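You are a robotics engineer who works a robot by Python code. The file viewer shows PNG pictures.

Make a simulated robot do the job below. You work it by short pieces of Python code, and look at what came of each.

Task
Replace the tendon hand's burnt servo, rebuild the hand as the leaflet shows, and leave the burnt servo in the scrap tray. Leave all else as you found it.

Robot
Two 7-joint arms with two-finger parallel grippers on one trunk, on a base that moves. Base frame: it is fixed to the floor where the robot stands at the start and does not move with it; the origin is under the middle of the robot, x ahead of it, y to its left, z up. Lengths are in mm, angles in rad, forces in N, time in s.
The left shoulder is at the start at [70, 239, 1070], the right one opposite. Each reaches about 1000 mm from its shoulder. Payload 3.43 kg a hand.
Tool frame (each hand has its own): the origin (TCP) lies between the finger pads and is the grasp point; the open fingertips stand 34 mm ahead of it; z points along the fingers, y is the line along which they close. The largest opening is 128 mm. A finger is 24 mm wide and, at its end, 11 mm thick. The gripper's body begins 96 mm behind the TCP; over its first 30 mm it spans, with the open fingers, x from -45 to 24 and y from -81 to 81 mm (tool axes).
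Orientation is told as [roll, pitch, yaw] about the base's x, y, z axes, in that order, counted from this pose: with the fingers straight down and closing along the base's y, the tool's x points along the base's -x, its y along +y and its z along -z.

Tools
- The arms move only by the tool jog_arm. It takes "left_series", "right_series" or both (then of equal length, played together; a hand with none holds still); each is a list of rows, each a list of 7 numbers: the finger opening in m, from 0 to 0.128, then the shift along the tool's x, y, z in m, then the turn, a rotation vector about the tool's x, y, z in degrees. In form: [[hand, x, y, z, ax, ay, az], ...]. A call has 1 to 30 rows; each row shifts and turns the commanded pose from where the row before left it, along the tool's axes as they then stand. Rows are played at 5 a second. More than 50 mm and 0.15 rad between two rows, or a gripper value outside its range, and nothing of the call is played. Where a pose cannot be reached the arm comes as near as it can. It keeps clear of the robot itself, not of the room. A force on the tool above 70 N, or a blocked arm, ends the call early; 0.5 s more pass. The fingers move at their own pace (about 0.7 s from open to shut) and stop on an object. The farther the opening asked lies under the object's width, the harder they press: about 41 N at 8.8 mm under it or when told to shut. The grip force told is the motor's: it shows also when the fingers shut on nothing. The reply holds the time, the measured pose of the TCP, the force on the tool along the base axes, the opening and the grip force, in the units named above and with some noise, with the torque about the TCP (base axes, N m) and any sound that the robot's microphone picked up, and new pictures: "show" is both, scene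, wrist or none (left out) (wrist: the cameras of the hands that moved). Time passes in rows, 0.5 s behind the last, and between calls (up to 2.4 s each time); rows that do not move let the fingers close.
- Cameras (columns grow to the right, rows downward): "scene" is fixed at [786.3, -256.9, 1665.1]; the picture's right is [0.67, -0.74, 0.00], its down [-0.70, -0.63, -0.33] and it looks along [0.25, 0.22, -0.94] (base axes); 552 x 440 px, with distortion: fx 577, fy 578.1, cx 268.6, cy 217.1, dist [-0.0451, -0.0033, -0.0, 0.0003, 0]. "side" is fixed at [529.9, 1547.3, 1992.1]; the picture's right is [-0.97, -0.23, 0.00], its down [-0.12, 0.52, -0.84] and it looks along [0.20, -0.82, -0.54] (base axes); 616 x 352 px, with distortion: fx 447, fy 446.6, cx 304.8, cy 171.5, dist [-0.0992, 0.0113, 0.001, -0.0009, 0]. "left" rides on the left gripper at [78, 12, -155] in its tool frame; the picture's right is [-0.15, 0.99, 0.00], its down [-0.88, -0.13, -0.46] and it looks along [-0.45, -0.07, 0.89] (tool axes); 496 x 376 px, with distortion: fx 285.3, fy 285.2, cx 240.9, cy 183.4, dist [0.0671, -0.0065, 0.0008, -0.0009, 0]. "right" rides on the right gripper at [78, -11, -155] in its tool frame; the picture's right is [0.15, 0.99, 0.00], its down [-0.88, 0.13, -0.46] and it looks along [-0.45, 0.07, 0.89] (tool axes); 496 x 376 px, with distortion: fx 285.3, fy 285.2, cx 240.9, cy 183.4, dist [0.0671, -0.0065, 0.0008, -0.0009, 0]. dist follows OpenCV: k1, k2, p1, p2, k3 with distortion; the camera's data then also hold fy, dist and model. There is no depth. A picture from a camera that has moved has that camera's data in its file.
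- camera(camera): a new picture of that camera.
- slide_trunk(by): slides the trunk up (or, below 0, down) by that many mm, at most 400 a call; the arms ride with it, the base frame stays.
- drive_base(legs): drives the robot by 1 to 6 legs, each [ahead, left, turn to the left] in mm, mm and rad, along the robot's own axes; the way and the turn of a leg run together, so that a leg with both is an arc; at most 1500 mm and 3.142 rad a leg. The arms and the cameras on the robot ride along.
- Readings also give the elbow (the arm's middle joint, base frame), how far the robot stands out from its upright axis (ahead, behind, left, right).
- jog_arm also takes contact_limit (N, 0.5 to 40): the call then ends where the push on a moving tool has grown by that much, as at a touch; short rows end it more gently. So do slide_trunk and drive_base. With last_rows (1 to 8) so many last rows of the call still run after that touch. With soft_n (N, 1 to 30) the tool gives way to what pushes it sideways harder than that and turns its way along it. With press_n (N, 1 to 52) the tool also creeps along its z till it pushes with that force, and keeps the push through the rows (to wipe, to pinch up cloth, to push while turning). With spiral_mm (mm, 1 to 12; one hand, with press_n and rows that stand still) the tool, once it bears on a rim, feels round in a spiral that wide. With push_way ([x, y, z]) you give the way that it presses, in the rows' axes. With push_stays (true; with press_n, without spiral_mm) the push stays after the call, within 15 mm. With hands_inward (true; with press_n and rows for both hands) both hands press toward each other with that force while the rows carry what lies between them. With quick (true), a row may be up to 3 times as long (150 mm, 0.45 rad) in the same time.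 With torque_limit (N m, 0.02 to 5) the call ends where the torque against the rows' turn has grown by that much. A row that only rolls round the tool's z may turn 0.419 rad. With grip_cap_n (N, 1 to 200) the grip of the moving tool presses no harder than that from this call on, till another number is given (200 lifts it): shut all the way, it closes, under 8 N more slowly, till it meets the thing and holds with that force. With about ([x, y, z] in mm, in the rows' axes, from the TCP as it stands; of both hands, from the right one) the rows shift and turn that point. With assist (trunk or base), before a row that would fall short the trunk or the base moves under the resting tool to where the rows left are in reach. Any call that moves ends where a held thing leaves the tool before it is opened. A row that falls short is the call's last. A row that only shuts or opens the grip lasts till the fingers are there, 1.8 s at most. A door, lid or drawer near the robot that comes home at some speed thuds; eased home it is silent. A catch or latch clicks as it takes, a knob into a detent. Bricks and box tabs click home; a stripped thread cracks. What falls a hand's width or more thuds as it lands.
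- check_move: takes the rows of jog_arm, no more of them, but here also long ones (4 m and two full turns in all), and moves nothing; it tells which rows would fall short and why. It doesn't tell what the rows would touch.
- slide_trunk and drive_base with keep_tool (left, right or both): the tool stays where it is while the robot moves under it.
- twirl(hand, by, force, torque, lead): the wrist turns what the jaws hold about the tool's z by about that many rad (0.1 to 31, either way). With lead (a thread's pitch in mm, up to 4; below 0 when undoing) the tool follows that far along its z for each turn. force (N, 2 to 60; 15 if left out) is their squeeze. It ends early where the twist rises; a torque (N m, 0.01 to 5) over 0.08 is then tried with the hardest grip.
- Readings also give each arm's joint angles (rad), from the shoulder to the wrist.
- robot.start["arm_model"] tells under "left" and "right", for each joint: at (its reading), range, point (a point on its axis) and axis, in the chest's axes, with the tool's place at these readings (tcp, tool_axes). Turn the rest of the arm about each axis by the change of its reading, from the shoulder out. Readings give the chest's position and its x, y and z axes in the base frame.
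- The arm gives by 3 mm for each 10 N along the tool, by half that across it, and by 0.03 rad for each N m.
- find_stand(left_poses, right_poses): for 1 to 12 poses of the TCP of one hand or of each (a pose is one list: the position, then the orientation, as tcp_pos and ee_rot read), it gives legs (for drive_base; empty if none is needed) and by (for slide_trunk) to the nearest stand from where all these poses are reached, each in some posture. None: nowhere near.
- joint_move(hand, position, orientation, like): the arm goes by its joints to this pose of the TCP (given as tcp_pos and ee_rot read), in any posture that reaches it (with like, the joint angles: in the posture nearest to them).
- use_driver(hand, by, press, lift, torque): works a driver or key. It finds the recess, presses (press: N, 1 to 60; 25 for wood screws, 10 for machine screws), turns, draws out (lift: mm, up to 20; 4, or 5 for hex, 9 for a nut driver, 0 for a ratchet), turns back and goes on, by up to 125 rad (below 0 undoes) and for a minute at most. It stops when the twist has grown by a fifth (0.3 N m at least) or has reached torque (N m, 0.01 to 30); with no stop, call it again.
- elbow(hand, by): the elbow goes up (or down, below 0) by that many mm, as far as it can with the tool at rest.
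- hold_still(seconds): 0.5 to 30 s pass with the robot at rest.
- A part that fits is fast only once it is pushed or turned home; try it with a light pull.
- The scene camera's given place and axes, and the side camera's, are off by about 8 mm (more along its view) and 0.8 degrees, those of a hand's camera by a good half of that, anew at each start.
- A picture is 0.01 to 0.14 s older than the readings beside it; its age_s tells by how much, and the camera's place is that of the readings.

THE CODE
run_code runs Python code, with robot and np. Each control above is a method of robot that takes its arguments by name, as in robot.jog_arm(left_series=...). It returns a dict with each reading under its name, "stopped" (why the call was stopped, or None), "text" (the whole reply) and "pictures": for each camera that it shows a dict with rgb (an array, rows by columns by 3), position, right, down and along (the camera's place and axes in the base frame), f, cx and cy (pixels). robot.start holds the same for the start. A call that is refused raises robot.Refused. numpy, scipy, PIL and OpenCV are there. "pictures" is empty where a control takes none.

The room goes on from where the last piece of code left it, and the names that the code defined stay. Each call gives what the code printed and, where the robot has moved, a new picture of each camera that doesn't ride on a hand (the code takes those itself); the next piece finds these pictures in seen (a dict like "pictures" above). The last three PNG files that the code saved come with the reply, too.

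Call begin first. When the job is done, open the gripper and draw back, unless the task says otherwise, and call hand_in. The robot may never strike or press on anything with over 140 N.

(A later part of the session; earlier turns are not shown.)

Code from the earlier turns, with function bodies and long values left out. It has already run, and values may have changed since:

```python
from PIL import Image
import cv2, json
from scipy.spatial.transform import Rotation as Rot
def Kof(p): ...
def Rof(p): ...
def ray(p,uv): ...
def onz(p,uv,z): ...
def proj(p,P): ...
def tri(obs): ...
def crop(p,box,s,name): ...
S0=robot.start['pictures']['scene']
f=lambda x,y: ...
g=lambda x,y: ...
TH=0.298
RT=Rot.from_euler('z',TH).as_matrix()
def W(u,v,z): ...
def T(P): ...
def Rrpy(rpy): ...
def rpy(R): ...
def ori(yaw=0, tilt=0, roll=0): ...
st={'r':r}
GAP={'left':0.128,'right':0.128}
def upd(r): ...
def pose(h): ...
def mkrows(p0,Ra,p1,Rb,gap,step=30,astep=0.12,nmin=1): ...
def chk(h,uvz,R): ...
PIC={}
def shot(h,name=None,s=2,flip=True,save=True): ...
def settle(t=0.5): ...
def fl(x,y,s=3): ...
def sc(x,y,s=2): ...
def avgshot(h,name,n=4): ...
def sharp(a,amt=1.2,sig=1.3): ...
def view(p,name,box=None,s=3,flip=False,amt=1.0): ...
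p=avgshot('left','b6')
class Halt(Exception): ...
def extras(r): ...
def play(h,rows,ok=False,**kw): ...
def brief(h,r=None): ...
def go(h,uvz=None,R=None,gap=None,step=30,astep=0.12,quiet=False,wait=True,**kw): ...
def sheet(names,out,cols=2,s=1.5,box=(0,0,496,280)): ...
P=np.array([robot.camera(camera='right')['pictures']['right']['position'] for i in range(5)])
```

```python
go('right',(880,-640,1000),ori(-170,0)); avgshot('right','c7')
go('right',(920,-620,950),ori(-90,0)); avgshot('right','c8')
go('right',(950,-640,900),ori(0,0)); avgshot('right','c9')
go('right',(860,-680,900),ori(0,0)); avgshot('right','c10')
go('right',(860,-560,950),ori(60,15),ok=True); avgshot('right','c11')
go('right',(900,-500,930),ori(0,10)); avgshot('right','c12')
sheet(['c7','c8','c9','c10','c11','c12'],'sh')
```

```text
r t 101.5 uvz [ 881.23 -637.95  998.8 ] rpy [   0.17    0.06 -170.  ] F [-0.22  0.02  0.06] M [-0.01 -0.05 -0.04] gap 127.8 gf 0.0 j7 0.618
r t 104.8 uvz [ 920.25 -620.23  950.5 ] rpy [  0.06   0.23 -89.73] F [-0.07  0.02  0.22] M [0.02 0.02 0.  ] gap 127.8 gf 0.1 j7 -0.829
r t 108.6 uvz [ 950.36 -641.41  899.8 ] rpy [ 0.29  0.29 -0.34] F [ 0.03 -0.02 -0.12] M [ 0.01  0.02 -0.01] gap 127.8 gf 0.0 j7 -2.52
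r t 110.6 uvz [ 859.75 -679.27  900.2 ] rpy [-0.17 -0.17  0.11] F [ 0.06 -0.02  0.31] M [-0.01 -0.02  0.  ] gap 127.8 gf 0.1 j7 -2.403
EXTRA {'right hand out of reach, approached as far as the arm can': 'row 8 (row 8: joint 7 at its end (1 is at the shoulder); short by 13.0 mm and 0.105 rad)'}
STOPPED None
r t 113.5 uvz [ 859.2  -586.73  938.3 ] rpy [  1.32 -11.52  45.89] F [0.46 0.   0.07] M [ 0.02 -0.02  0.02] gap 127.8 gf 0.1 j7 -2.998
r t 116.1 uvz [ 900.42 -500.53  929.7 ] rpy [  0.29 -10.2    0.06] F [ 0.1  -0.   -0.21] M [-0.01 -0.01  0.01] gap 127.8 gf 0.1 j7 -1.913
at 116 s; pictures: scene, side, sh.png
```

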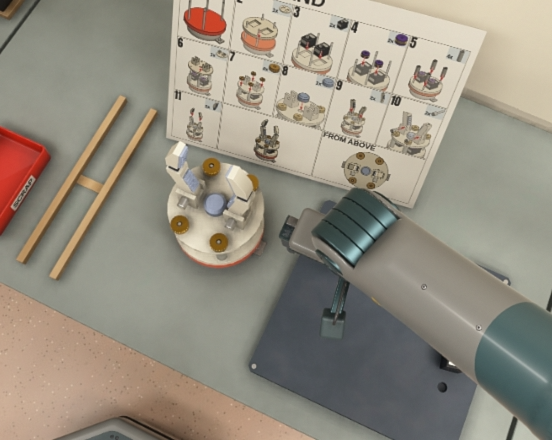

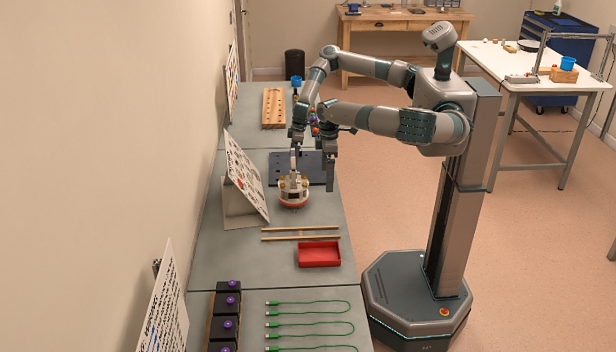

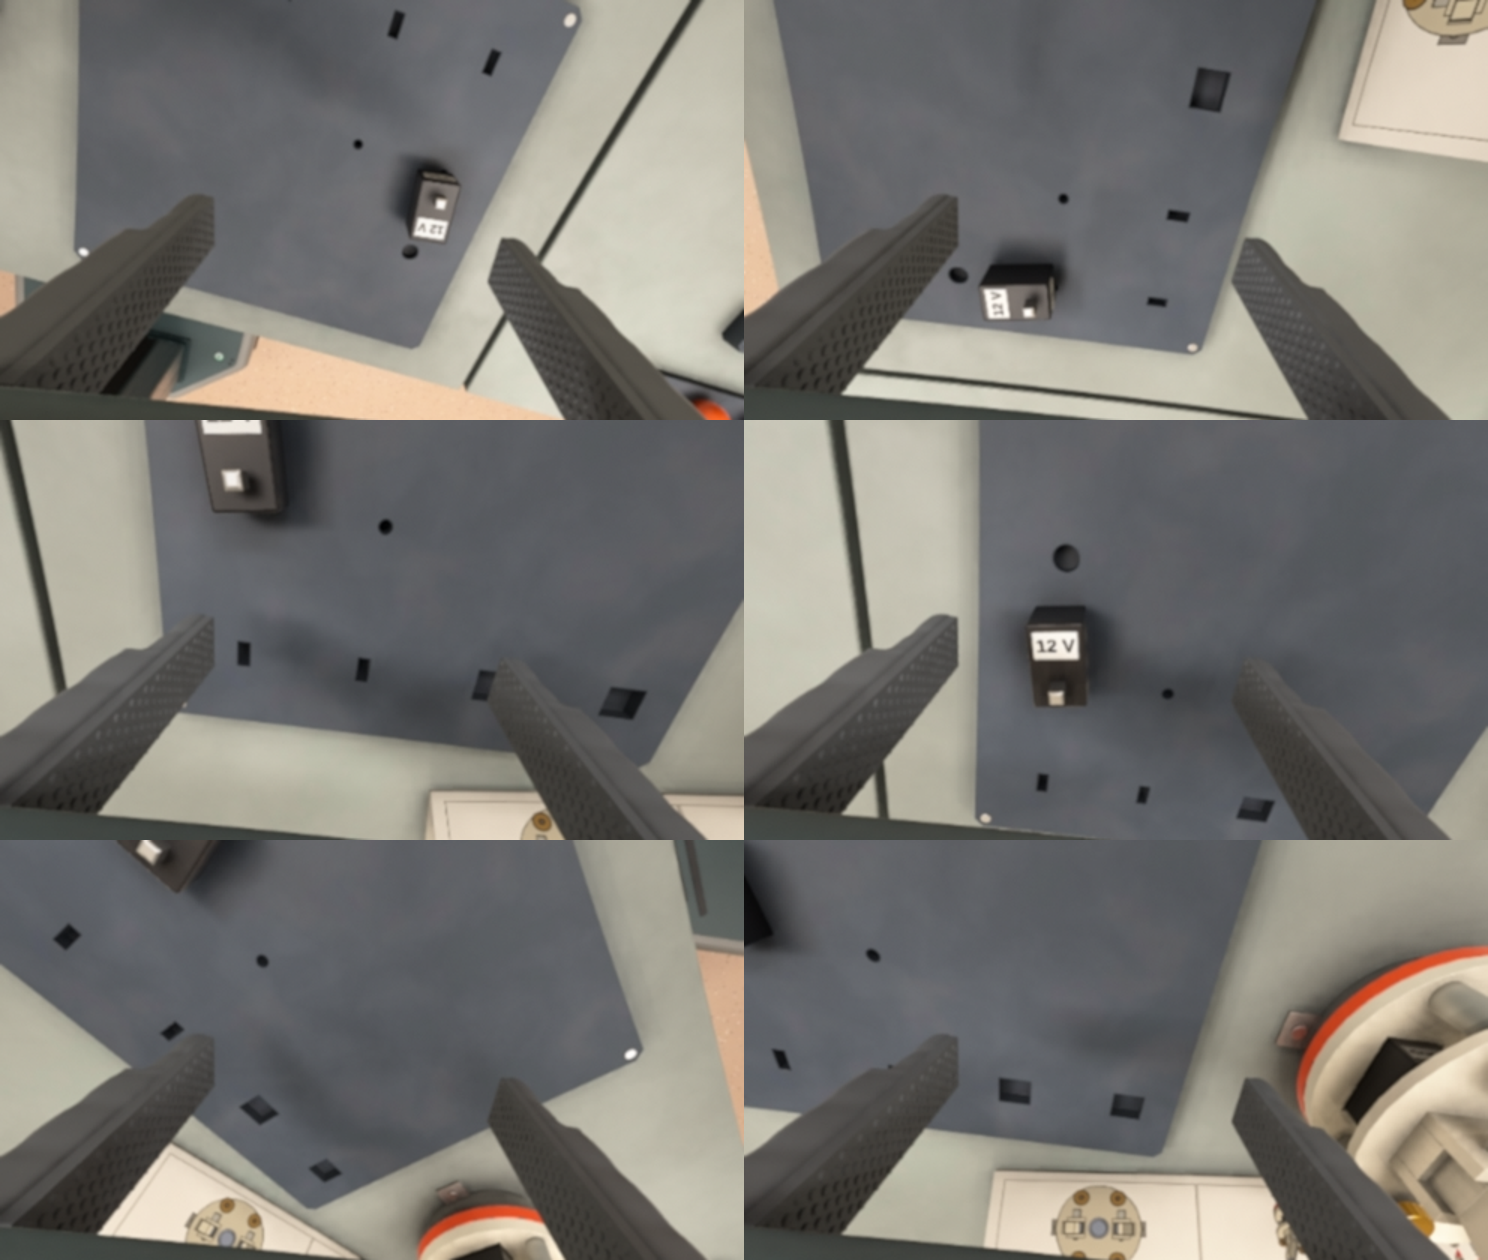

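```python
from scipy.optimize import least_squares
from scipy import ndimage as ndi
raw={'b5':dict(nFL=(313,247),nBL=(442,229),nBR=(436,262)),
'b7':dict(nFL=(1067,208),nBL=(1167,193),nBR=(1167,239),sFL=(1006,264),h2=(1172,292)),
'b8':dict(nFL=(305,571),nBL=(422,553),nBR=(427,624),sFL=(246,708),h1=(439,702),h2=(443,755)),
'b9':dict(nFL=(1056,510),nFR=(1016,574),nBL=(1152,586),nBR=(1109,640),sFL=(879,567),h1=(1056,704),h2=(1021,748),h3=(990,788)),
'b10':dict(nFL=(410,909),nFR=(333,921),nBL=(419,1032),nBR=(351,1041),h1=(237,1048),h2=(167,1057),h3=(97,1067),h4=(34,1074),h5=(63,994)),
'b11':dict(nFL=(1170,952),nFR=(1109,900),nBL=(1098,1047),h1=(924,912)),
'c1':dict(nFR=(319,70),nFL=(398,83),nBR=(308,194),nBL=(378,205),h1=(190,166),h2=(110,154),h3=(25,141)),
'c2':dict(nFR=(1117,84),nFL=(1160,150),nBL=(1068,216),h1=(925,26)),
'c3':dict(nFL=(352,522),nFR=(293,569),nBR=(362,657),sFL=(143,511),h2=(235,732),h3=(190,762),h4=(153,788)),
'c4':dict(nFL=(1052,553),nFR=(1058,626),nBL=(1173,549),nBR=(1170,622),sFL=(975,687),h1=(1172,702),h2=(1169,755),h3=(1167,803),h5=(1109,804)),
'c5':dict(nBL=(364,887),nBR=(440,917),nFL=(326,1013),nFR=(394,1035),h1=(559,934),h2=(631,961),h3=(702,986),h5=(650,1057),h6=(665,1127),sFL=(437,1127)),
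'c6':dict(nFR=(781,914),h3=(1190,892),h4=(1256,918),sBR=(1311,889),h5=(1158,977),h6=(1192,1058)),
'c7':dict(h3=(396,24),h4=(492,62),sBR=(570,20),h5=(358,144),h6=(410,252)),
'c8':dict(h2=(1210,90),h3=(1178,216),h4=(1157,302),h5=(1063,199),h6=(958,275),sBR=(1192,348)),
'c9':dict(h5=(385,526),h4=(244,654),h3=(363,669),h1=(622,703)),
'c10':dict(h6=(1066,558),h5=(1167,693),h4=(1042,782),h3=(1143,795),h2=(1256,809),sBR=(985,818)),
'c11':dict(h4=(67,937),h3=(172,1031),h5=(262,961),h2=(259,1109),h1=(325,1171),sFL=(631,1054)),
'c12':dict(h5=(873,955),h4=(781,1059),h2=(1015,1091),h1=(1127,1105))}
obs0=[(n,k,(((x%744)+.5)/1.5-.5,((y%420)+.5)/1.5-.5)) for n,d in raw.items() for k,(x,y) in d.items()]
def fb(x,y): return (60+370-(x+.5)/4-.5, 260-(y+.5)/4-.5)
obs0+=[('b1','nFL',fb(713,472)),('b1','nFR',fb(955,440)),('b1','h1',fb(1235,482)),('b3','nFL',fb(772,881)),('b3','nFR',fb(1018,845)),('b3','h1',fb(1343,907)),
('b4','nFL',fb(890,403)),('b4','nFR',fb(947,291)),('b4','nBL',fb(598,345)),('b4','sFL',fb(1309,415)),('b4','h6',fb(1164,127)),('b4','h5',fb(1020,166)),('b4','h3',fb(886,152)),('b4','h4',fb(920,104))]
PIC['S0']=dict(S0,hand='scene')
obs0+=[('S0',k,sc(x,y,3)) for k,(x,y) in dict(nFL=(539,671),nFR=(656,726),nBL=(634,497),sFL=(762,1099),sBR=(1517,846),h1=(1006,695),h2=(1150,758),h3=(1296,823),h4=(1426,881),h5=(1242,967),h6=(1327,1162)).items()]
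def refine(p,k,uv):
    a=p['rgb'].astype(np.float32); s=4; R=14 if k in('h1','h2') else 10
    if k in('h1','h2') and p['position'][2]<1150: R=20
    def patch(img): return cv2.warpAffine(img,np.array([[1/s,0,uv[0]-R],[0,1/s,uv[1]-R]]),(2*R*s+1,2*R*s+1),flags=cv2.INTER_CUBIC|cv2.WARP_INVERSE_MAP,borderMode=cv2.BORDER_REPLICATE)
    c=R*s; yy,xx=np.mgrid[:2*c+1,:2*c+1]; rr=np.hypot(xx-c,yy-c)/s
    if k[0]=='n':
        g=-patch(a[...,0]-a[...,2]); bg=np.median(g[(rr>4)&(rr<5.5)]); pk=g[rr<2.5].max(); m=(g>(bg+pk)/2)&(rr<4.5)
    elif k[0]=='s':
        g=patch(a.mean(2)); pk=g[rr<2].max(); bg=np.percentile(g[rr<7],15); m=(g>bg+.6*(pk-bg))&(rr<4.5)
    else:
        g=patch(a.mean(2)); bg=np.median(g[(rr>R-2)&(rr<R)]); pk=g[rr<R-3].min(); m=(g<bg-(.3 if k in('h1','h2','h6') else .5)*(bg-pk)); m=ndi.binary_fill_holes(m)
    lab,n=ndi.label(m)
    if n==0: return uv
    l=np.bincount(lab[(rr<3)&m]).argmax() if ((rr<3)&m).any() else 0
    if l==0: return uv
    y,x=ndi.center_of_mass(lab==l); q=(uv[0]+(x-c)/s,uv[1]+(y-c)/s)
    return q if np.hypot(q[0]-uv[0],q[1]-uv[1])<1.2 else uv
OBS=[(n,k,refine(PIC[n],k,uv)) for n,k,uv in obs0]
print(np.std([np.subtract(a[2],b[2]) for a,b in zip(OBS,obs0)],0),sum(a[2]==b[2] for a,b in zip(OBS,obs0)))
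def corr(p,c):
    q=dict(p); R=Rof(p); q['position']=np.array(p['position'])+R@c[:3]; R2=R@Rot.from_rotvec(c[3:]/1000).as_matrix()
    q['right'],q['down'],q['along']=R2.T; return q
def BA(OBS,perpose=0):
    keys=sorted({k for n,k,uv in OBS}); names=sorted({n for n,k,uv in OBS}); cams=['left','right','scene']
    X0=np.array([tri([(PIC[n],uv) for n,kk,uv in OBS if kk==k])[0] for k in keys])
    by={n:([keys.index(k) for m,k,uv in OBS if m==n],np.array([uv for m,k,uv in OBS if m==n])) for n in names}
    def res(x,raw=False):
        C=x[:18].reshape(3,6); X=x[18:18+3*len(keys)].reshape(-1,3); D=x[18+3*len(keys):].reshape(-1,6); out=[]
        for i,n in enumerate(names):
            c=C[cams.index(PIC[n]['hand'])]+(D[i] if perpose else 0)
            out.append((proj(corr(PIC[n],c),X[by[n][0]])-by[n][1]).ravel())
        if raw: return dict(zip(names,out))
        out=[o/0.25 for o in out]; out.append((C/[4,4,4,8,8,8]).ravel())
        if perpose: out.append((D/np.array([1,1,1,2.5,2.5,2.5])/perpose).ravel())
        return np.concatenate(out)
    x0=np.r_[np.zeros(18),X0.ravel(),np.zeros(6*len(names) if perpose else 0)]
    s=least_squares(res,x0,loss='soft_l1',f_scale=2)
    cov=np.linalg.inv(s.jac.T@s.jac); sd=np.sqrt(np.diag(cov))
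    rr=res(s.x,True); print('rms px',np.sqrt(np.mean(np.concatenate(list(rr.values()))**2)))
    C=dict(zip(cams,s.x[:18].reshape(3,6))); X=dict(zip(keys,s.x[18:18+3*len(keys)].reshape(-1,3)))
    for i,c in enumerate(cams): print(c,C[c],sd[6*i:6*i+6])
    for i,k in enumerate(keys): print(k,T(X[k]),sd[18+3*i:21+3*i])
    return C,X,rr,s
CAL,FX,rr,s=BA(OBS)
for n,v in rr.items(): print(n,v.reshape(-1,2).mean(0),v.reshape(-1,2).std(0))
```

```text
[0.27 0.28] 4
rms px 0.43280918761201465
left [ 0.24  4.7   1.69  7.05 12.49  2.37] [0.31 0.44 0.32 0.87 0.68 0.62]
right [ 1.11 -2.45  7.11 -4.92  3.29  0.65] [0.18 0.25 0.26 0.59 0.44 0.42]
scene [ 7.76  3.22 -1.75  3.52 14.52 -4.4 ] [2.63 2.45 1.24 2.96 3.08 0.79]
h1 [ 976.95 -474.18  815.6 ] [0.17 0.12 0.31]
h2 [ 976.52 -554.31  815.49] [0.18 0.13 0.37]
h3 [ 976.47 -634.43  814.77] [0.17 0.13 0.37]
h4 [ 976.11 -704.56  814.53] [0.21 0.18 0.42]
h5 [ 896.45 -633.95  814.8 ] [0.13 0.12 0.37]
h6 [ 826.04 -703.54  815.8 ] [0.15 0.19 0.47]
nBL [ 956.13 -278.64  920.97] [0.15 0.13 0.35]
nBR [ 955.84 -338.9   920.37] [0.2  0.21 0.43]
nFL [ 859.88 -278.39  921.41] [0.12 0.12 0.26]
nFR [ 859.61 -338.59  920.8 ] [0.12 0.11 0.26]
sBR [1012.66 -741.5   816.07] [0.29 0.24 0.54]
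sFL [ 739.8  -445.94  815.34] [0.15 0.19 0.34]
S0 [ 0. -0.] [0.1  0.13]
b1 [0.12 0.41] [0.18 0.04]
b10 [ 0.14 -0.35] [0.11 0.18]
b11 [ 0.02 -0.19] [0.12 0.28]
b3 [-0.03 -0.22] [0.21 0.13]
b4 [-0.01 -0.06] [0.09 0.2 ]
b5 [-0.37 -0.1 ] [0.67 0.32]
b7 [ 0.36 -0.22] [0.21 0.26]
b8 [-0.7   0.58] [0.08 0.27]
b9 [0.04 0.35] [0.14 0.23]
c1 [ 0.56 -0.68] [0.43 0.26]
c10 [-0.31 -0.15] [0.07 0.15]
c11 [0.59 0.56] [0.23 0.25]
c12 [-0.47  0.02] [0.41 0.19]
c2 [-0.39  0.07] [0.13 0.16]
c3 [0.79 0.56] [0.42 0.29]
c4 [-0.26  0.2 ] [0.25 0.13]
c5 [-0.   -0.42] [0.28 0.28]
c6 [0.35 0.37] [0.27 0.16]
c7 [-0.68 -0.4 ] [0.08 0.16]
c8 [0.26 0.04] [0.12 0.24]
c9 [-0.43  0.02] [0.16 0.13]
at 116 s; pictures: none, as the robot has not moved
```

```python
CAL,FX,rr,s=BA(OBS,perpose=0.4)
D=s.x[18+3*len(FX):].reshape(-1,6); print(D.std(0))
def cp(n):
    p=PIC[n] if isinstance(n,str) else n
    return corr(p,CAL[p['hand']])
def tr(*obs):
    X,e=tri([(cp(n),uv) for n,uv in obs]); return T(X),e
def oz(n,uv,z): return T(onz(cp(n),uv,z))
def oplane(n,uv,ax,val):
    o,d=ray(cp(n),uv); o=T(o); d=T(d); return o+d*(val-o[ax])/d[ax]
def pj(n,uvz): return proj(cp(n),(RT@np.atleast_2d(np.array(uvz,float)).T).T)
# orthophoto on a plane (table frame): ax = the fixed axis
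def ortho(n,ax,val,ra,rb,s=8,grid=10,amt=1.0):
    A,B=np.meshgrid(np.arange(ra[0],ra[1],np.sign(ra[1]-ra[0])/s),np.arange(rb[0],rb[1],np.sign(rb[1]-rb[0])/s)); C=np.full_like(A,val)
    P={0:(C,A,B),1:(A,C,B),2:(B,A,C)}[ax]; P=np.stack(P,-1).reshape(-1,3)
    p=cp(n); Q=((RT@P.T).T-p['position'])@Rof(p); x=Q[:,0]/Q[:,2]; y=Q[:,1]/Q[:,2]; k1,k2,p1,p2,k3=p['dist']; r2=x*x+y*y; f=1+k1*r2+k2*r2*r2
    U=p['f']*(x*f+2*p1*x*y+p2*(r2+2*x*x))+p['cx']; V=p['fy']*(y*f+p1*(r2+2*y*y)+2*p2*x*y)+p['cy']
    im=cv2.remap(sharp(p['rgb'],amt),U.reshape(A.shape).astype(np.float32),V.reshape(A.shape).astype(np.float32),cv2.INTER_CUBIC)
    if grid:
        ov=im.copy(); txt=[]
        for a in range(int(np.ceil(min(ra)/grid))*grid,int(max(ra))+1,grid):
            i=int(round(abs(a-ra[0])*s)); cv2.line(ov,(i,0),(i,im.shape[0]),(0,255,255),1); txt.append((str(a),(i+2,12)))
        for b in range(int(np.ceil(min(rb)/grid))*grid,int(max(rb))+1,grid):
            i=int(round(abs(b-rb[0])*s)); cv2.line(ov,(0,i),(im.shape[1],i),(0,255,255),1); txt.append((str(b),(2,i-2)))
        im=cv2.addWeighted(im,.65,ov,.35,0)
        for t,xy in txt: cv2.putText(im,t,xy,cv2.FONT_HERSHEY_SIMPLEX,.42,(255,0,255),1,cv2.LINE_AA)
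    return im
def sv(name,*ims,vert=False):
    ax=1 if vert else 0; m=max(i.shape[ax] for i in ims)
    ims=[np.pad(i,[(0,m-i.shape[0]) if not vert else (0,4),(0,m-i.shape[1]) if vert else (0,4),(0,0)]) for i in ims]
    Image.fromarray(np.concatenate(ims,0 if vert else 1)).save(name+'.png')
sv('o1',ortho('b3',0,898,(-235,-385),(1080,900),7))
sv('o2',ortho('b2',0,860,(-235,-385),(960,790),7))
sv('o3',ortho('b6',1,-265,(985,830),(960,790),7))
```

```text
rms px 0.12498124219044036
left [ 0.99  4.12  2.7   6.26 10.56 -0.1 ] [0.43 0.65 0.68 1.19 1.04 1.03]
right [ 2.25 -2.    6.77 -4.12  0.34  0.7 ] [0.29 0.43 0.64 0.95 0.8  0.92]
scene [ 5.03  3.5  -0.15  3.81 17.6  -4.41] [2.5  2.46 1.45 3.08 3.08 1.46]
h1 [ 976.83 -474.3   816.07] [0.22 0.21 0.67]
h2 [ 976.57 -554.26  815.71] [0.24 0.23 0.7 ]
h3 [ 976.46 -634.2   815.08] [0.27 0.25 0.71]
h4 [ 976.01 -704.24  815.13] [0.34 0.3  0.74]
h5 [ 896.41 -633.73  815.13] [0.24 0.24 0.7 ]
h6 [ 826.06 -703.42  815.51] [0.3  0.35 0.8 ]
nBL [ 956.02 -278.8   920.42] [0.22 0.22 0.65]
nBR [ 955.83 -339.11  919.79] [0.23 0.23 0.72]
nFL [ 859.91 -278.49  921.3 ] [0.22 0.22 0.59]
nFR [ 859.67 -338.57  920.86] [0.19 0.2  0.59]
sBR [1012.74 -741.45  816.06] [0.44 0.38 0.86]
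sFL [ 740.23 -445.7   816.37] [0.25 0.3  0.69]
[0.31 0.28 0.22 0.58 0.62 0.33]
at 116 s; pictures: o1.png, o2.png, o3.png
```

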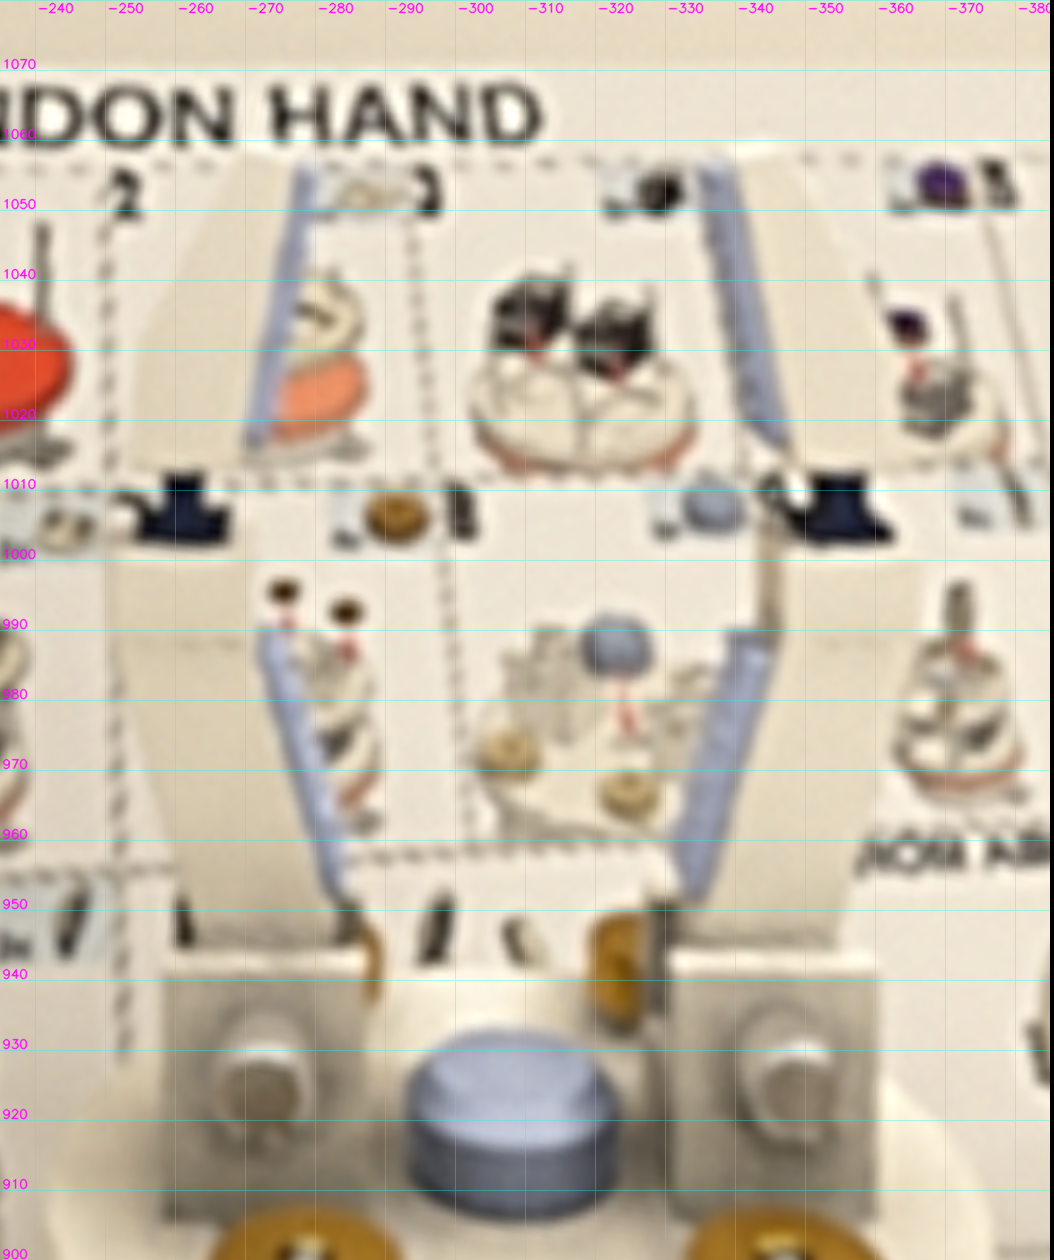

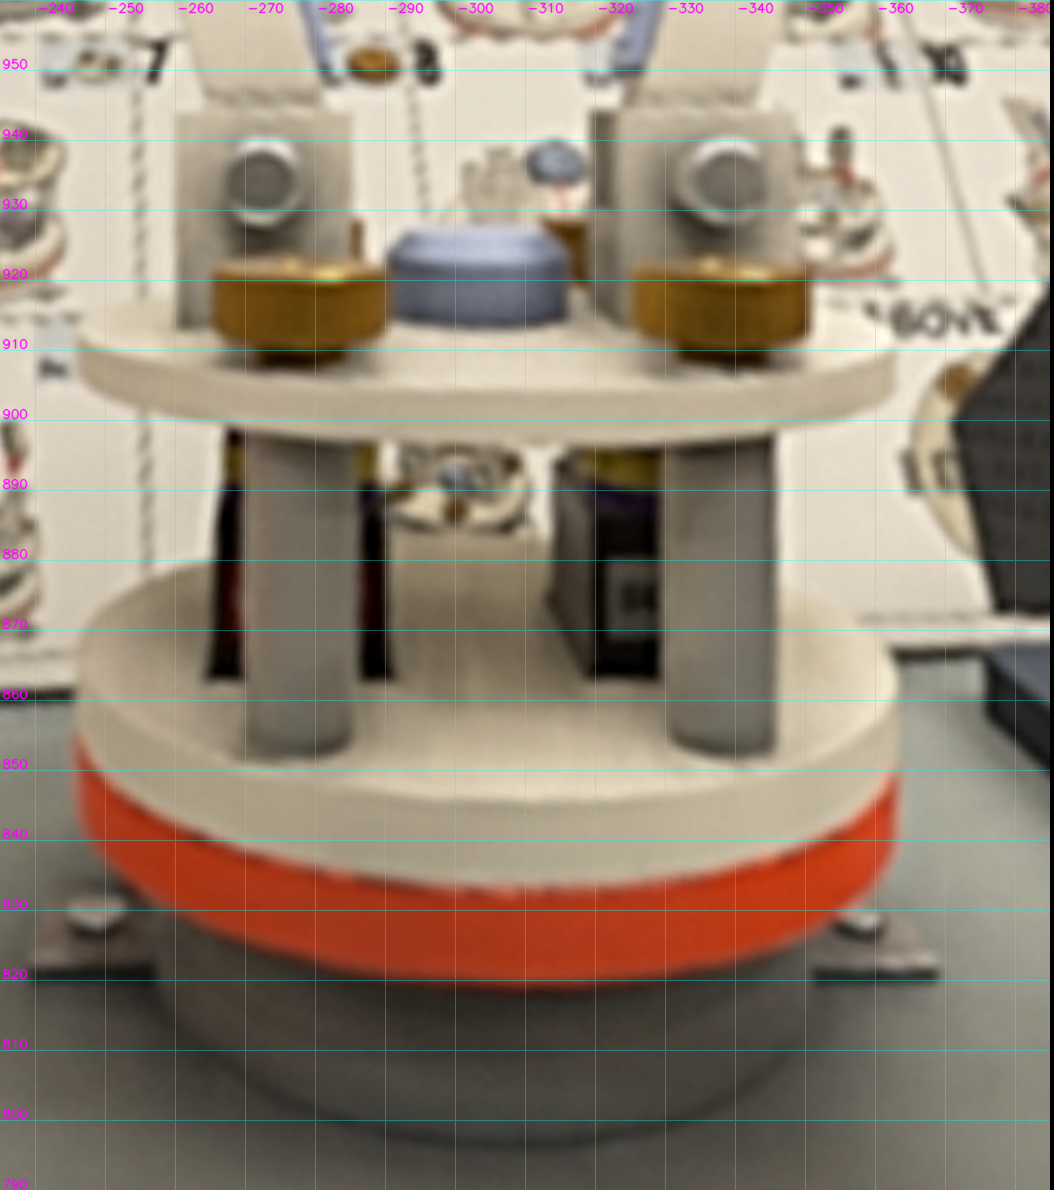

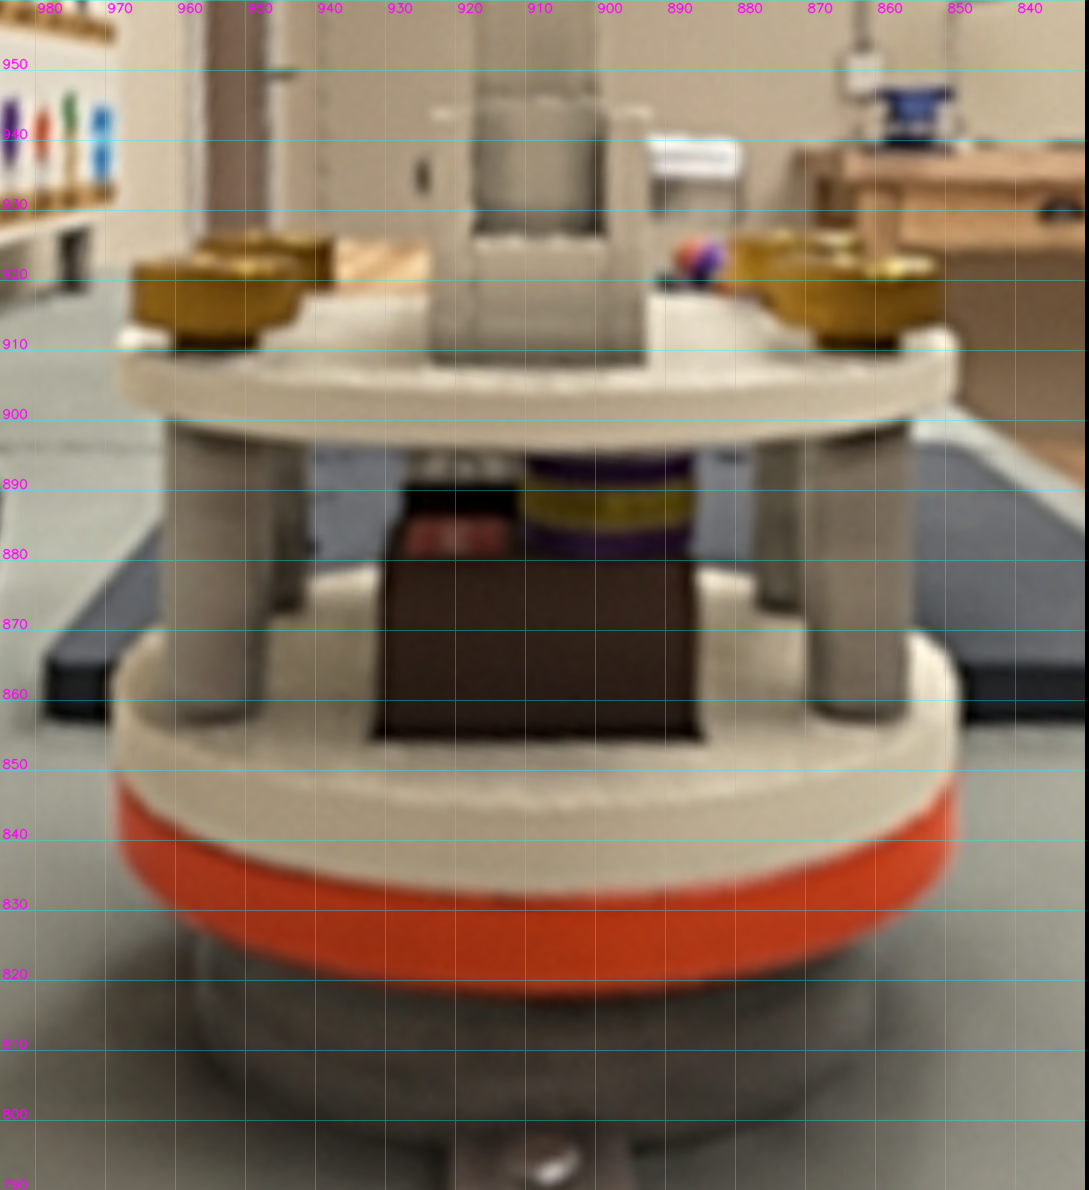

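```python
import time; t0=time.time()
go('right',(850,-520,1150),ori(0,0))
go('right',(800,-400,1150),ori(-90,0),gap=25)
go('left',(800,-150,1170),ori(-90,40))
go('left',(800,-290,1190),ori(-90,62))
print(time.time()-t0)
p=avgshot('left','g1'); view(p,'g1',(60,0,430,260),3,True)
sv('o1',ortho('g1',1,-388,(900,700),(1290,1100),6))
```

```text
r t 118.7 uvz [ 848.43 -520.65 1150.1 ] rpy [-0.29 -0.06  0.06] F [-0.17  0.2   0.03] M [-0.   -0.01  0.03] gap 127.8 gf 0.0 j7 -2.11
r t 123.4 uvz [ 801.11 -399.52 1151.5 ] rpy [ -0.23   0.11 -90.01] F [ 0.2  -0.2   0.16] M [-0.04  0.02 -0.01] gap 25.3 gf 0.1 j7 -0.318
l t 128.1 uvz [ 802.57 -152.25 1170.8 ] rpy [ -0.17 -40.05 -89.67] F [ 0.04 -0.31 -0.08] M [-0.04  0.01  0.  ] gap 128.2 gf 0.1 j7 -0.63
l t 130.3 uvz [ 799.35 -291.13 1187.9 ] rpy [  0.   -61.99 -90.36] F [-0.1   0.23  0.55] M [-0.   -0.01  0.01] gap 128.2 gf 0.1 j7 -0.634
6.787553310394287
at 130 s; pictures: scene, side, g1.png, o1.png
```

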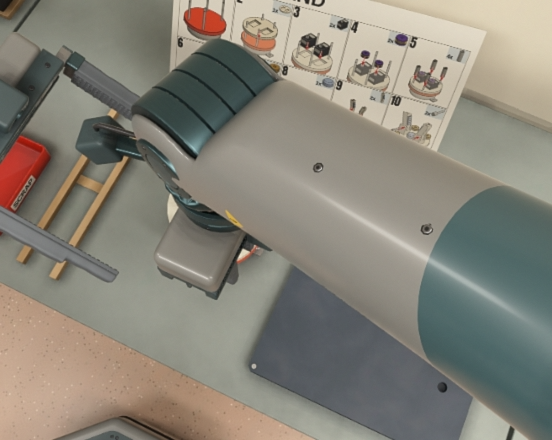

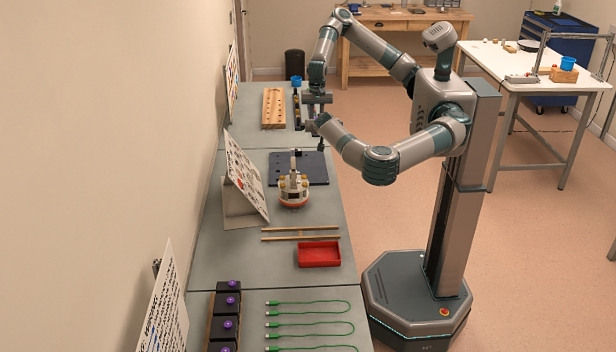

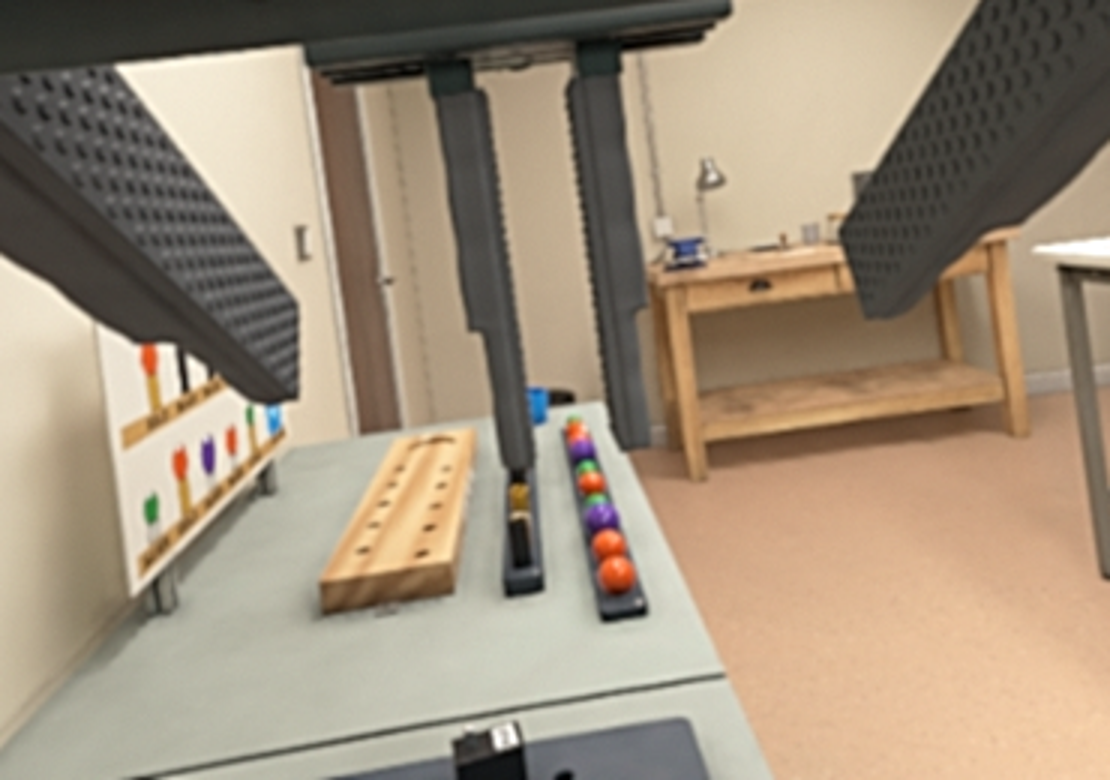

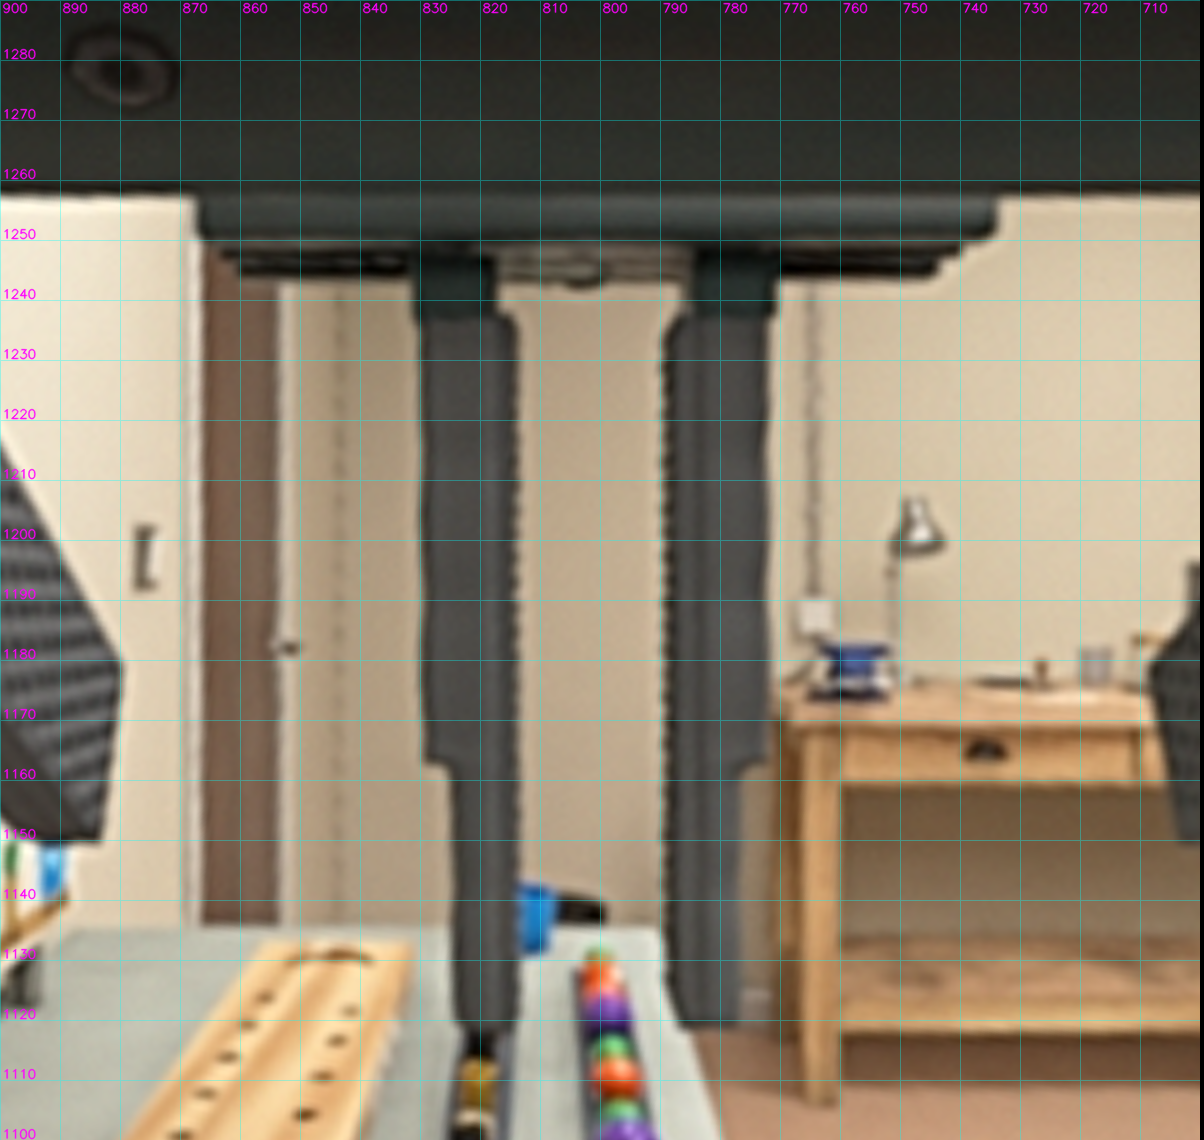

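```python
go('left',(800,-230,1190),ori(-90,62))
go('right',(800,-400,1150),ori(0,0),gap=0)
go('left',(800,-300,1190),ori(-90,62),contact_limit=5)
p=avgshot('left','g2')
sv('o1',ortho('g2',1,-392,(900,700),(1290,1100),6))
p=avgshot('right','g3'); view(p,'g3',(140,60,360,260),4)
```

```text
l t 131.8 uvz [ 800.88 -231.66 1191.5 ] rpy [ -0.11 -61.99 -89.67] F [0.3  0.25 0.16] M [ 0.03 -0.01 -0.01] gap 128.2 gf 0.1 j7 -0.75
r t 135.6 uvz [ 799.12 -399.85 1148.3 ] rpy [ 0.   -0.23 -0.29] F [ 0.13  0.26 -0.07] M [ 0.02 -0.02  0.01] gap 0.0 gf 31.7 j7 -1.798
l t 139.4 uvz [ 800.03 -299.81 1188.8 ] rpy [ -0.17 -61.99 -89.73] F [ 0.01 -0.01  0.11] M [ 0.02  0.01 -0.03] gap 128.2 gf 0.0 j7 -0.59
at 139 s; pictures: scene, side, o1.png, g3.png
```

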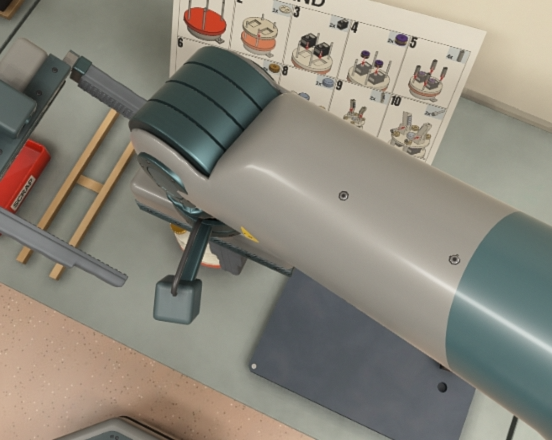

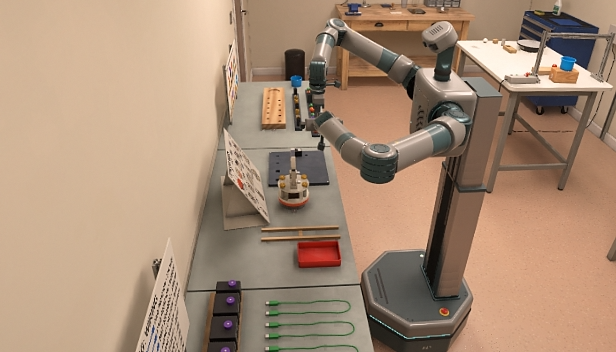

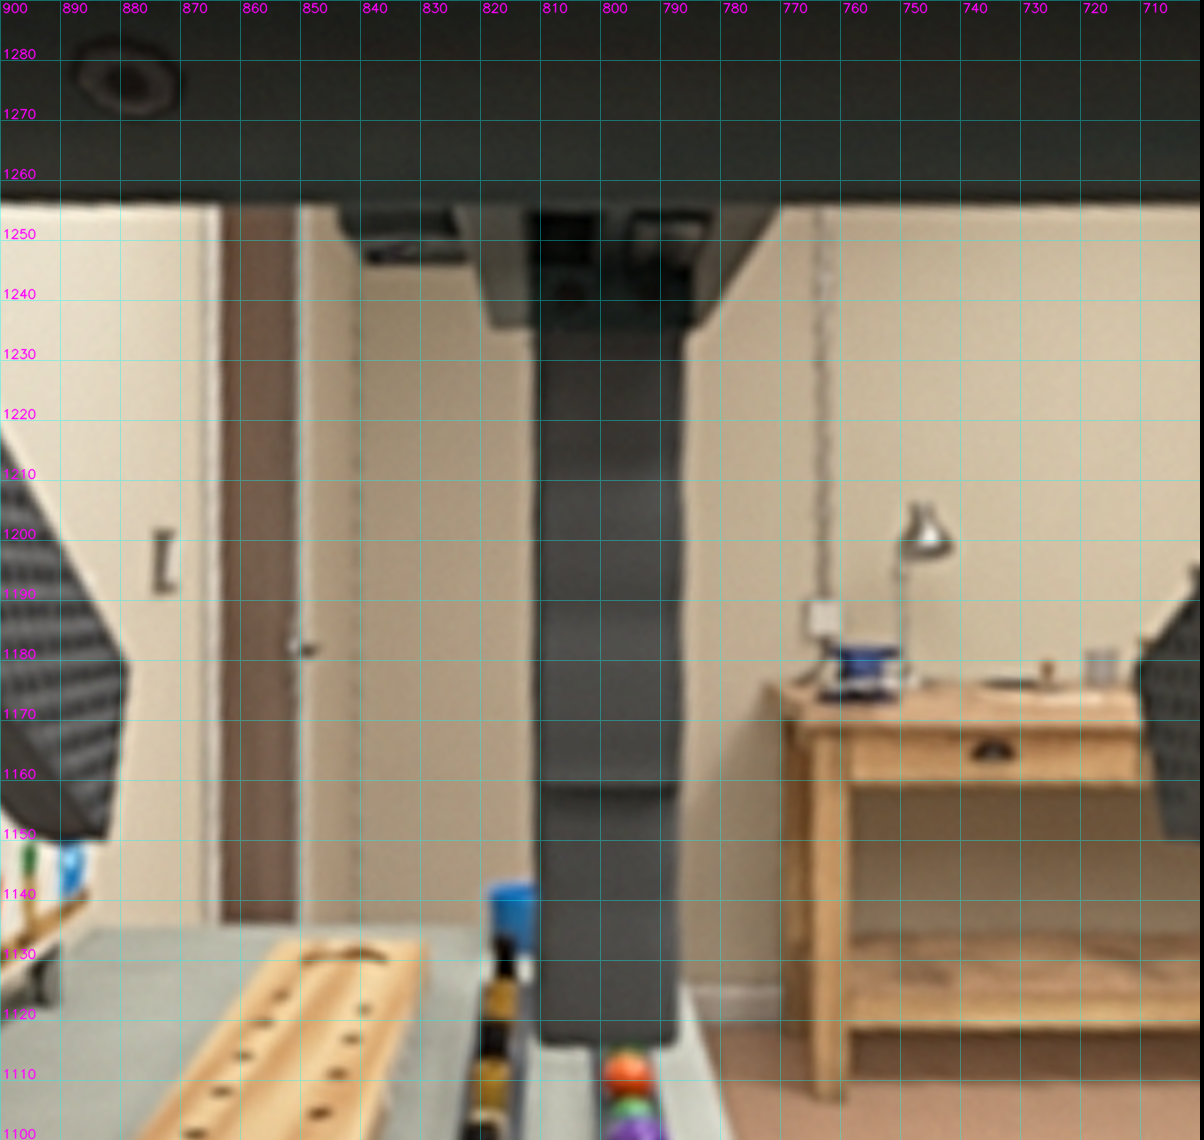

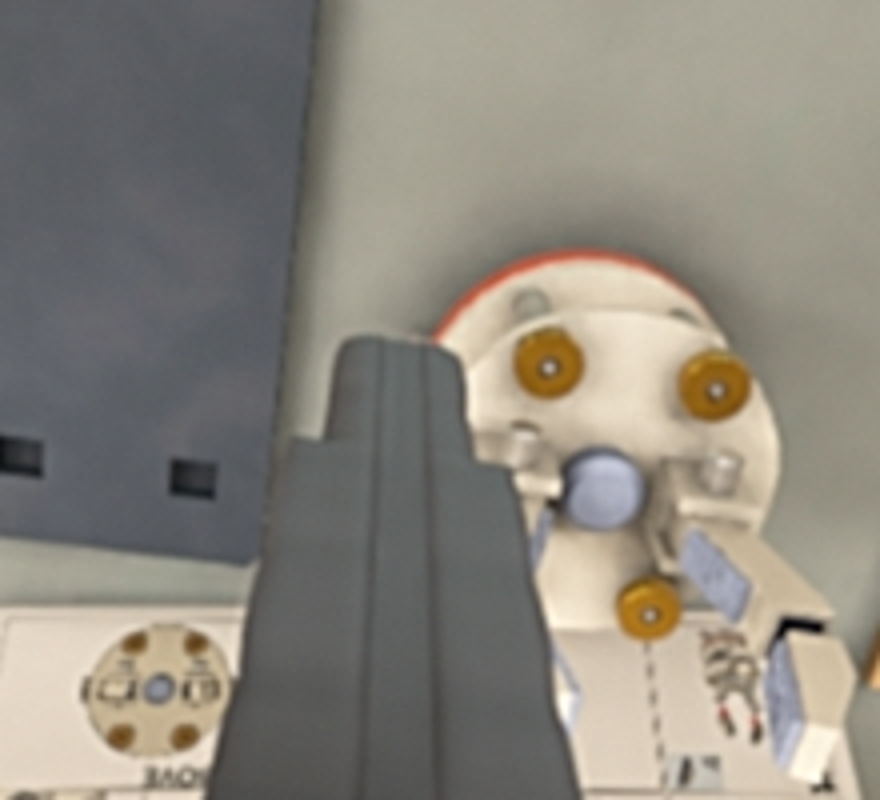

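```python
go('left',(800,-150,1190),ori(-90,50))
go('right',(900,-400,1130),ori(0,0),gap=110)
def locate(p,keys):
    q=cp(p); out=[]
    for k in keys:
        uv=tuple(proj(q,FX[k])[0]); u0=uv
        for i in range(3):
            best=refine2(p,k,uv); uv=best
        out.append(np.subtract(uv,u0))
    return np.array(out)
import inspect
def refine2(p,k,uv):
    a=p['rgb'].astype(np.float32); s=4; R=14 if k in('h1','h2') else 10
    def patch(img): return cv2.warpAffine(img,np.array([[1/s,0,uv[0]-R],[0,1/s,uv[1]-R]]),(2*R*s+1,2*R*s+1),flags=cv2.INTER_CUBIC|cv2.WARP_INVERSE_MAP,borderMode=cv2.BORDER_REPLICATE)
    c=R*s; yy,xx=np.mgrid[:2*c+1,:2*c+1]; rr=np.hypot(xx-c,yy-c)/s
    if k[0]=='n':
        g=-patch(a[...,0]-a[...,2]); bg=np.median(g[(rr>4)&(rr<5.5)]); pk=g[rr<2.5].max(); m=(g>(bg+pk)/2)&(rr<4.5)
    else:
        g=patch(a.mean(2)); bg=np.median(g[(rr>R-2)&(rr<R)]); pk=g[rr<R-3].min(); m=(g<bg-(.3 if k in('h1','h2','h6') else .5)*(bg-pk)); m=ndi.binary_fill_holes(m)
    lab,n=ndi.label(m)
    if not ((rr<3)&m).any(): return uv
    l=np.bincount(lab[(rr<3)&m]).argmax()
    y,x=ndi.center_of_mass(lab==l); return (uv[0]+(x-c)/s,uv[1]+(y-c)/s)
for i in range(8):
    d=[[.01,0,0],[0,.01,0],[0,0,-.01],[-.01,-.01,0]][i%4]
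    play('right',[[.11,*d,0,0,0]]*2+[[.11,*(-np.array(d)),0,0,0]]*2); settle(); brief('right')
    p=avgshot('right','tmp',2); e=locate(p,['nFR','nFL','h1','h2'])
    print('   px',(proj(cp(p),FX['nFR'])[0]+e[0]),(proj(cp(p),FX['h2'])[0]+e[3]),'resid',e.mean(0))
```

```text
l t 141.5 uvz [ 799.77 -149.09 1190.5 ] rpy [  0.17 -50.02 -90.07] F [-0.07  0.23 -0.18] M [-0.01 -0.01  0.  ] gap 128.2 gf 0.1 j7 -0.747
r t 143.4 uvz [ 901.79 -399.69 1130.7 ] rpy [0.06 0.17 0.11] F [-0.13  0.15 -0.32] M [ 0.   -0.03  0.04] gap 110.2 gf 0.1 j7 -2.053
r t 145.3 uvz [ 899.01 -399.57 1130.5 ] rpy [0.   0.23 0.23] F [ 0.43 -0.32  0.36] M [0.   0.01 0.02] gap 110.2 gf 0.0 j7 -2.047
   px [295.3   79.47] [139.09 124.44] resid [-0.93 -0.11]
r t 147.2 uvz [ 901.45 -399.79 1131.1 ] rpy [0.   0.17 0.11] F [ 0.    0.18 -0.08] M [-0.    0.02 -0.01] gap 110.2 gf 0.1 j7 -2.047
   px [295.05  79.18] [138.89 124.18] resid [-0.88 -0.1 ]
r t 149.0 uvz [ 900.24 -396.91 1129.3 ] rpy [0.   0.17 0.11] F [ 0.17  0.1  -0.23] M [0.   0.01 0.01] gap 110.2 gf 0.1 j7 -2.046
   px [293.7   78.62] [137.57 123.87] resid [-0.58 -0.38]
r t 150.7 uvz [ 899.18 -400.04 1130.3 ] rpy [0.   0.17 0.11] F [-0.15  0.18 -0.16] M [ 0.03 -0.01  0.02] gap 110.2 gf 0.0 j7 -2.049
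   px [295.    79.23] [138.89 124.14] resid [-0.37  0.4 ]
r t 152.6 uvz [ 900.93 -400.47 1130.6 ] rpy [0.   0.17 0.11] F [-0.12  0.04  0.18] M [-0.06 -0.01 -0.01] gap 110.2 gf 0.0 j7 -2.047
   px [295.35  79.18] [138.88 124.22] resid [-0.42 -0.9 ]
r t 154.5 uvz [ 900.35 -400.29 1130.7 ] rpy [0.   0.17 0.11] F [0.06 0.26 0.1 ] M [ 0.01  0.01 -0.01] gap 110.2 gf 0.0 j7 -2.046
   px [295.32  79.4 ] [139.19 124.33] resid [-0.27  0.42]
r t 156.3 uvz [ 900.48 -400.54 1130.7 ] rpy [0.   0.17 0.11] F [0.24 0.22 0.18] M [ 0.01 -0.    0.01] gap 110.2 gf 0.1 j7 -2.054
   px [296.28  78.21] [139.37 123.63] resid [-0.26 -0.16]
r t 158.1 uvz [ 901.96 -398.8  1130.7 ] rpy [-0.06  0.23  0.23] F [-0.04 -0.02 -0.34] M [ 0.02 -0.01  0.  ] gap 110.2 gf 0.1 j7 -2.049
   px [295.51  78.64] [138.88 123.92] resid [ 0.09 -0.13]
at 158 s; pictures: scene, side
```

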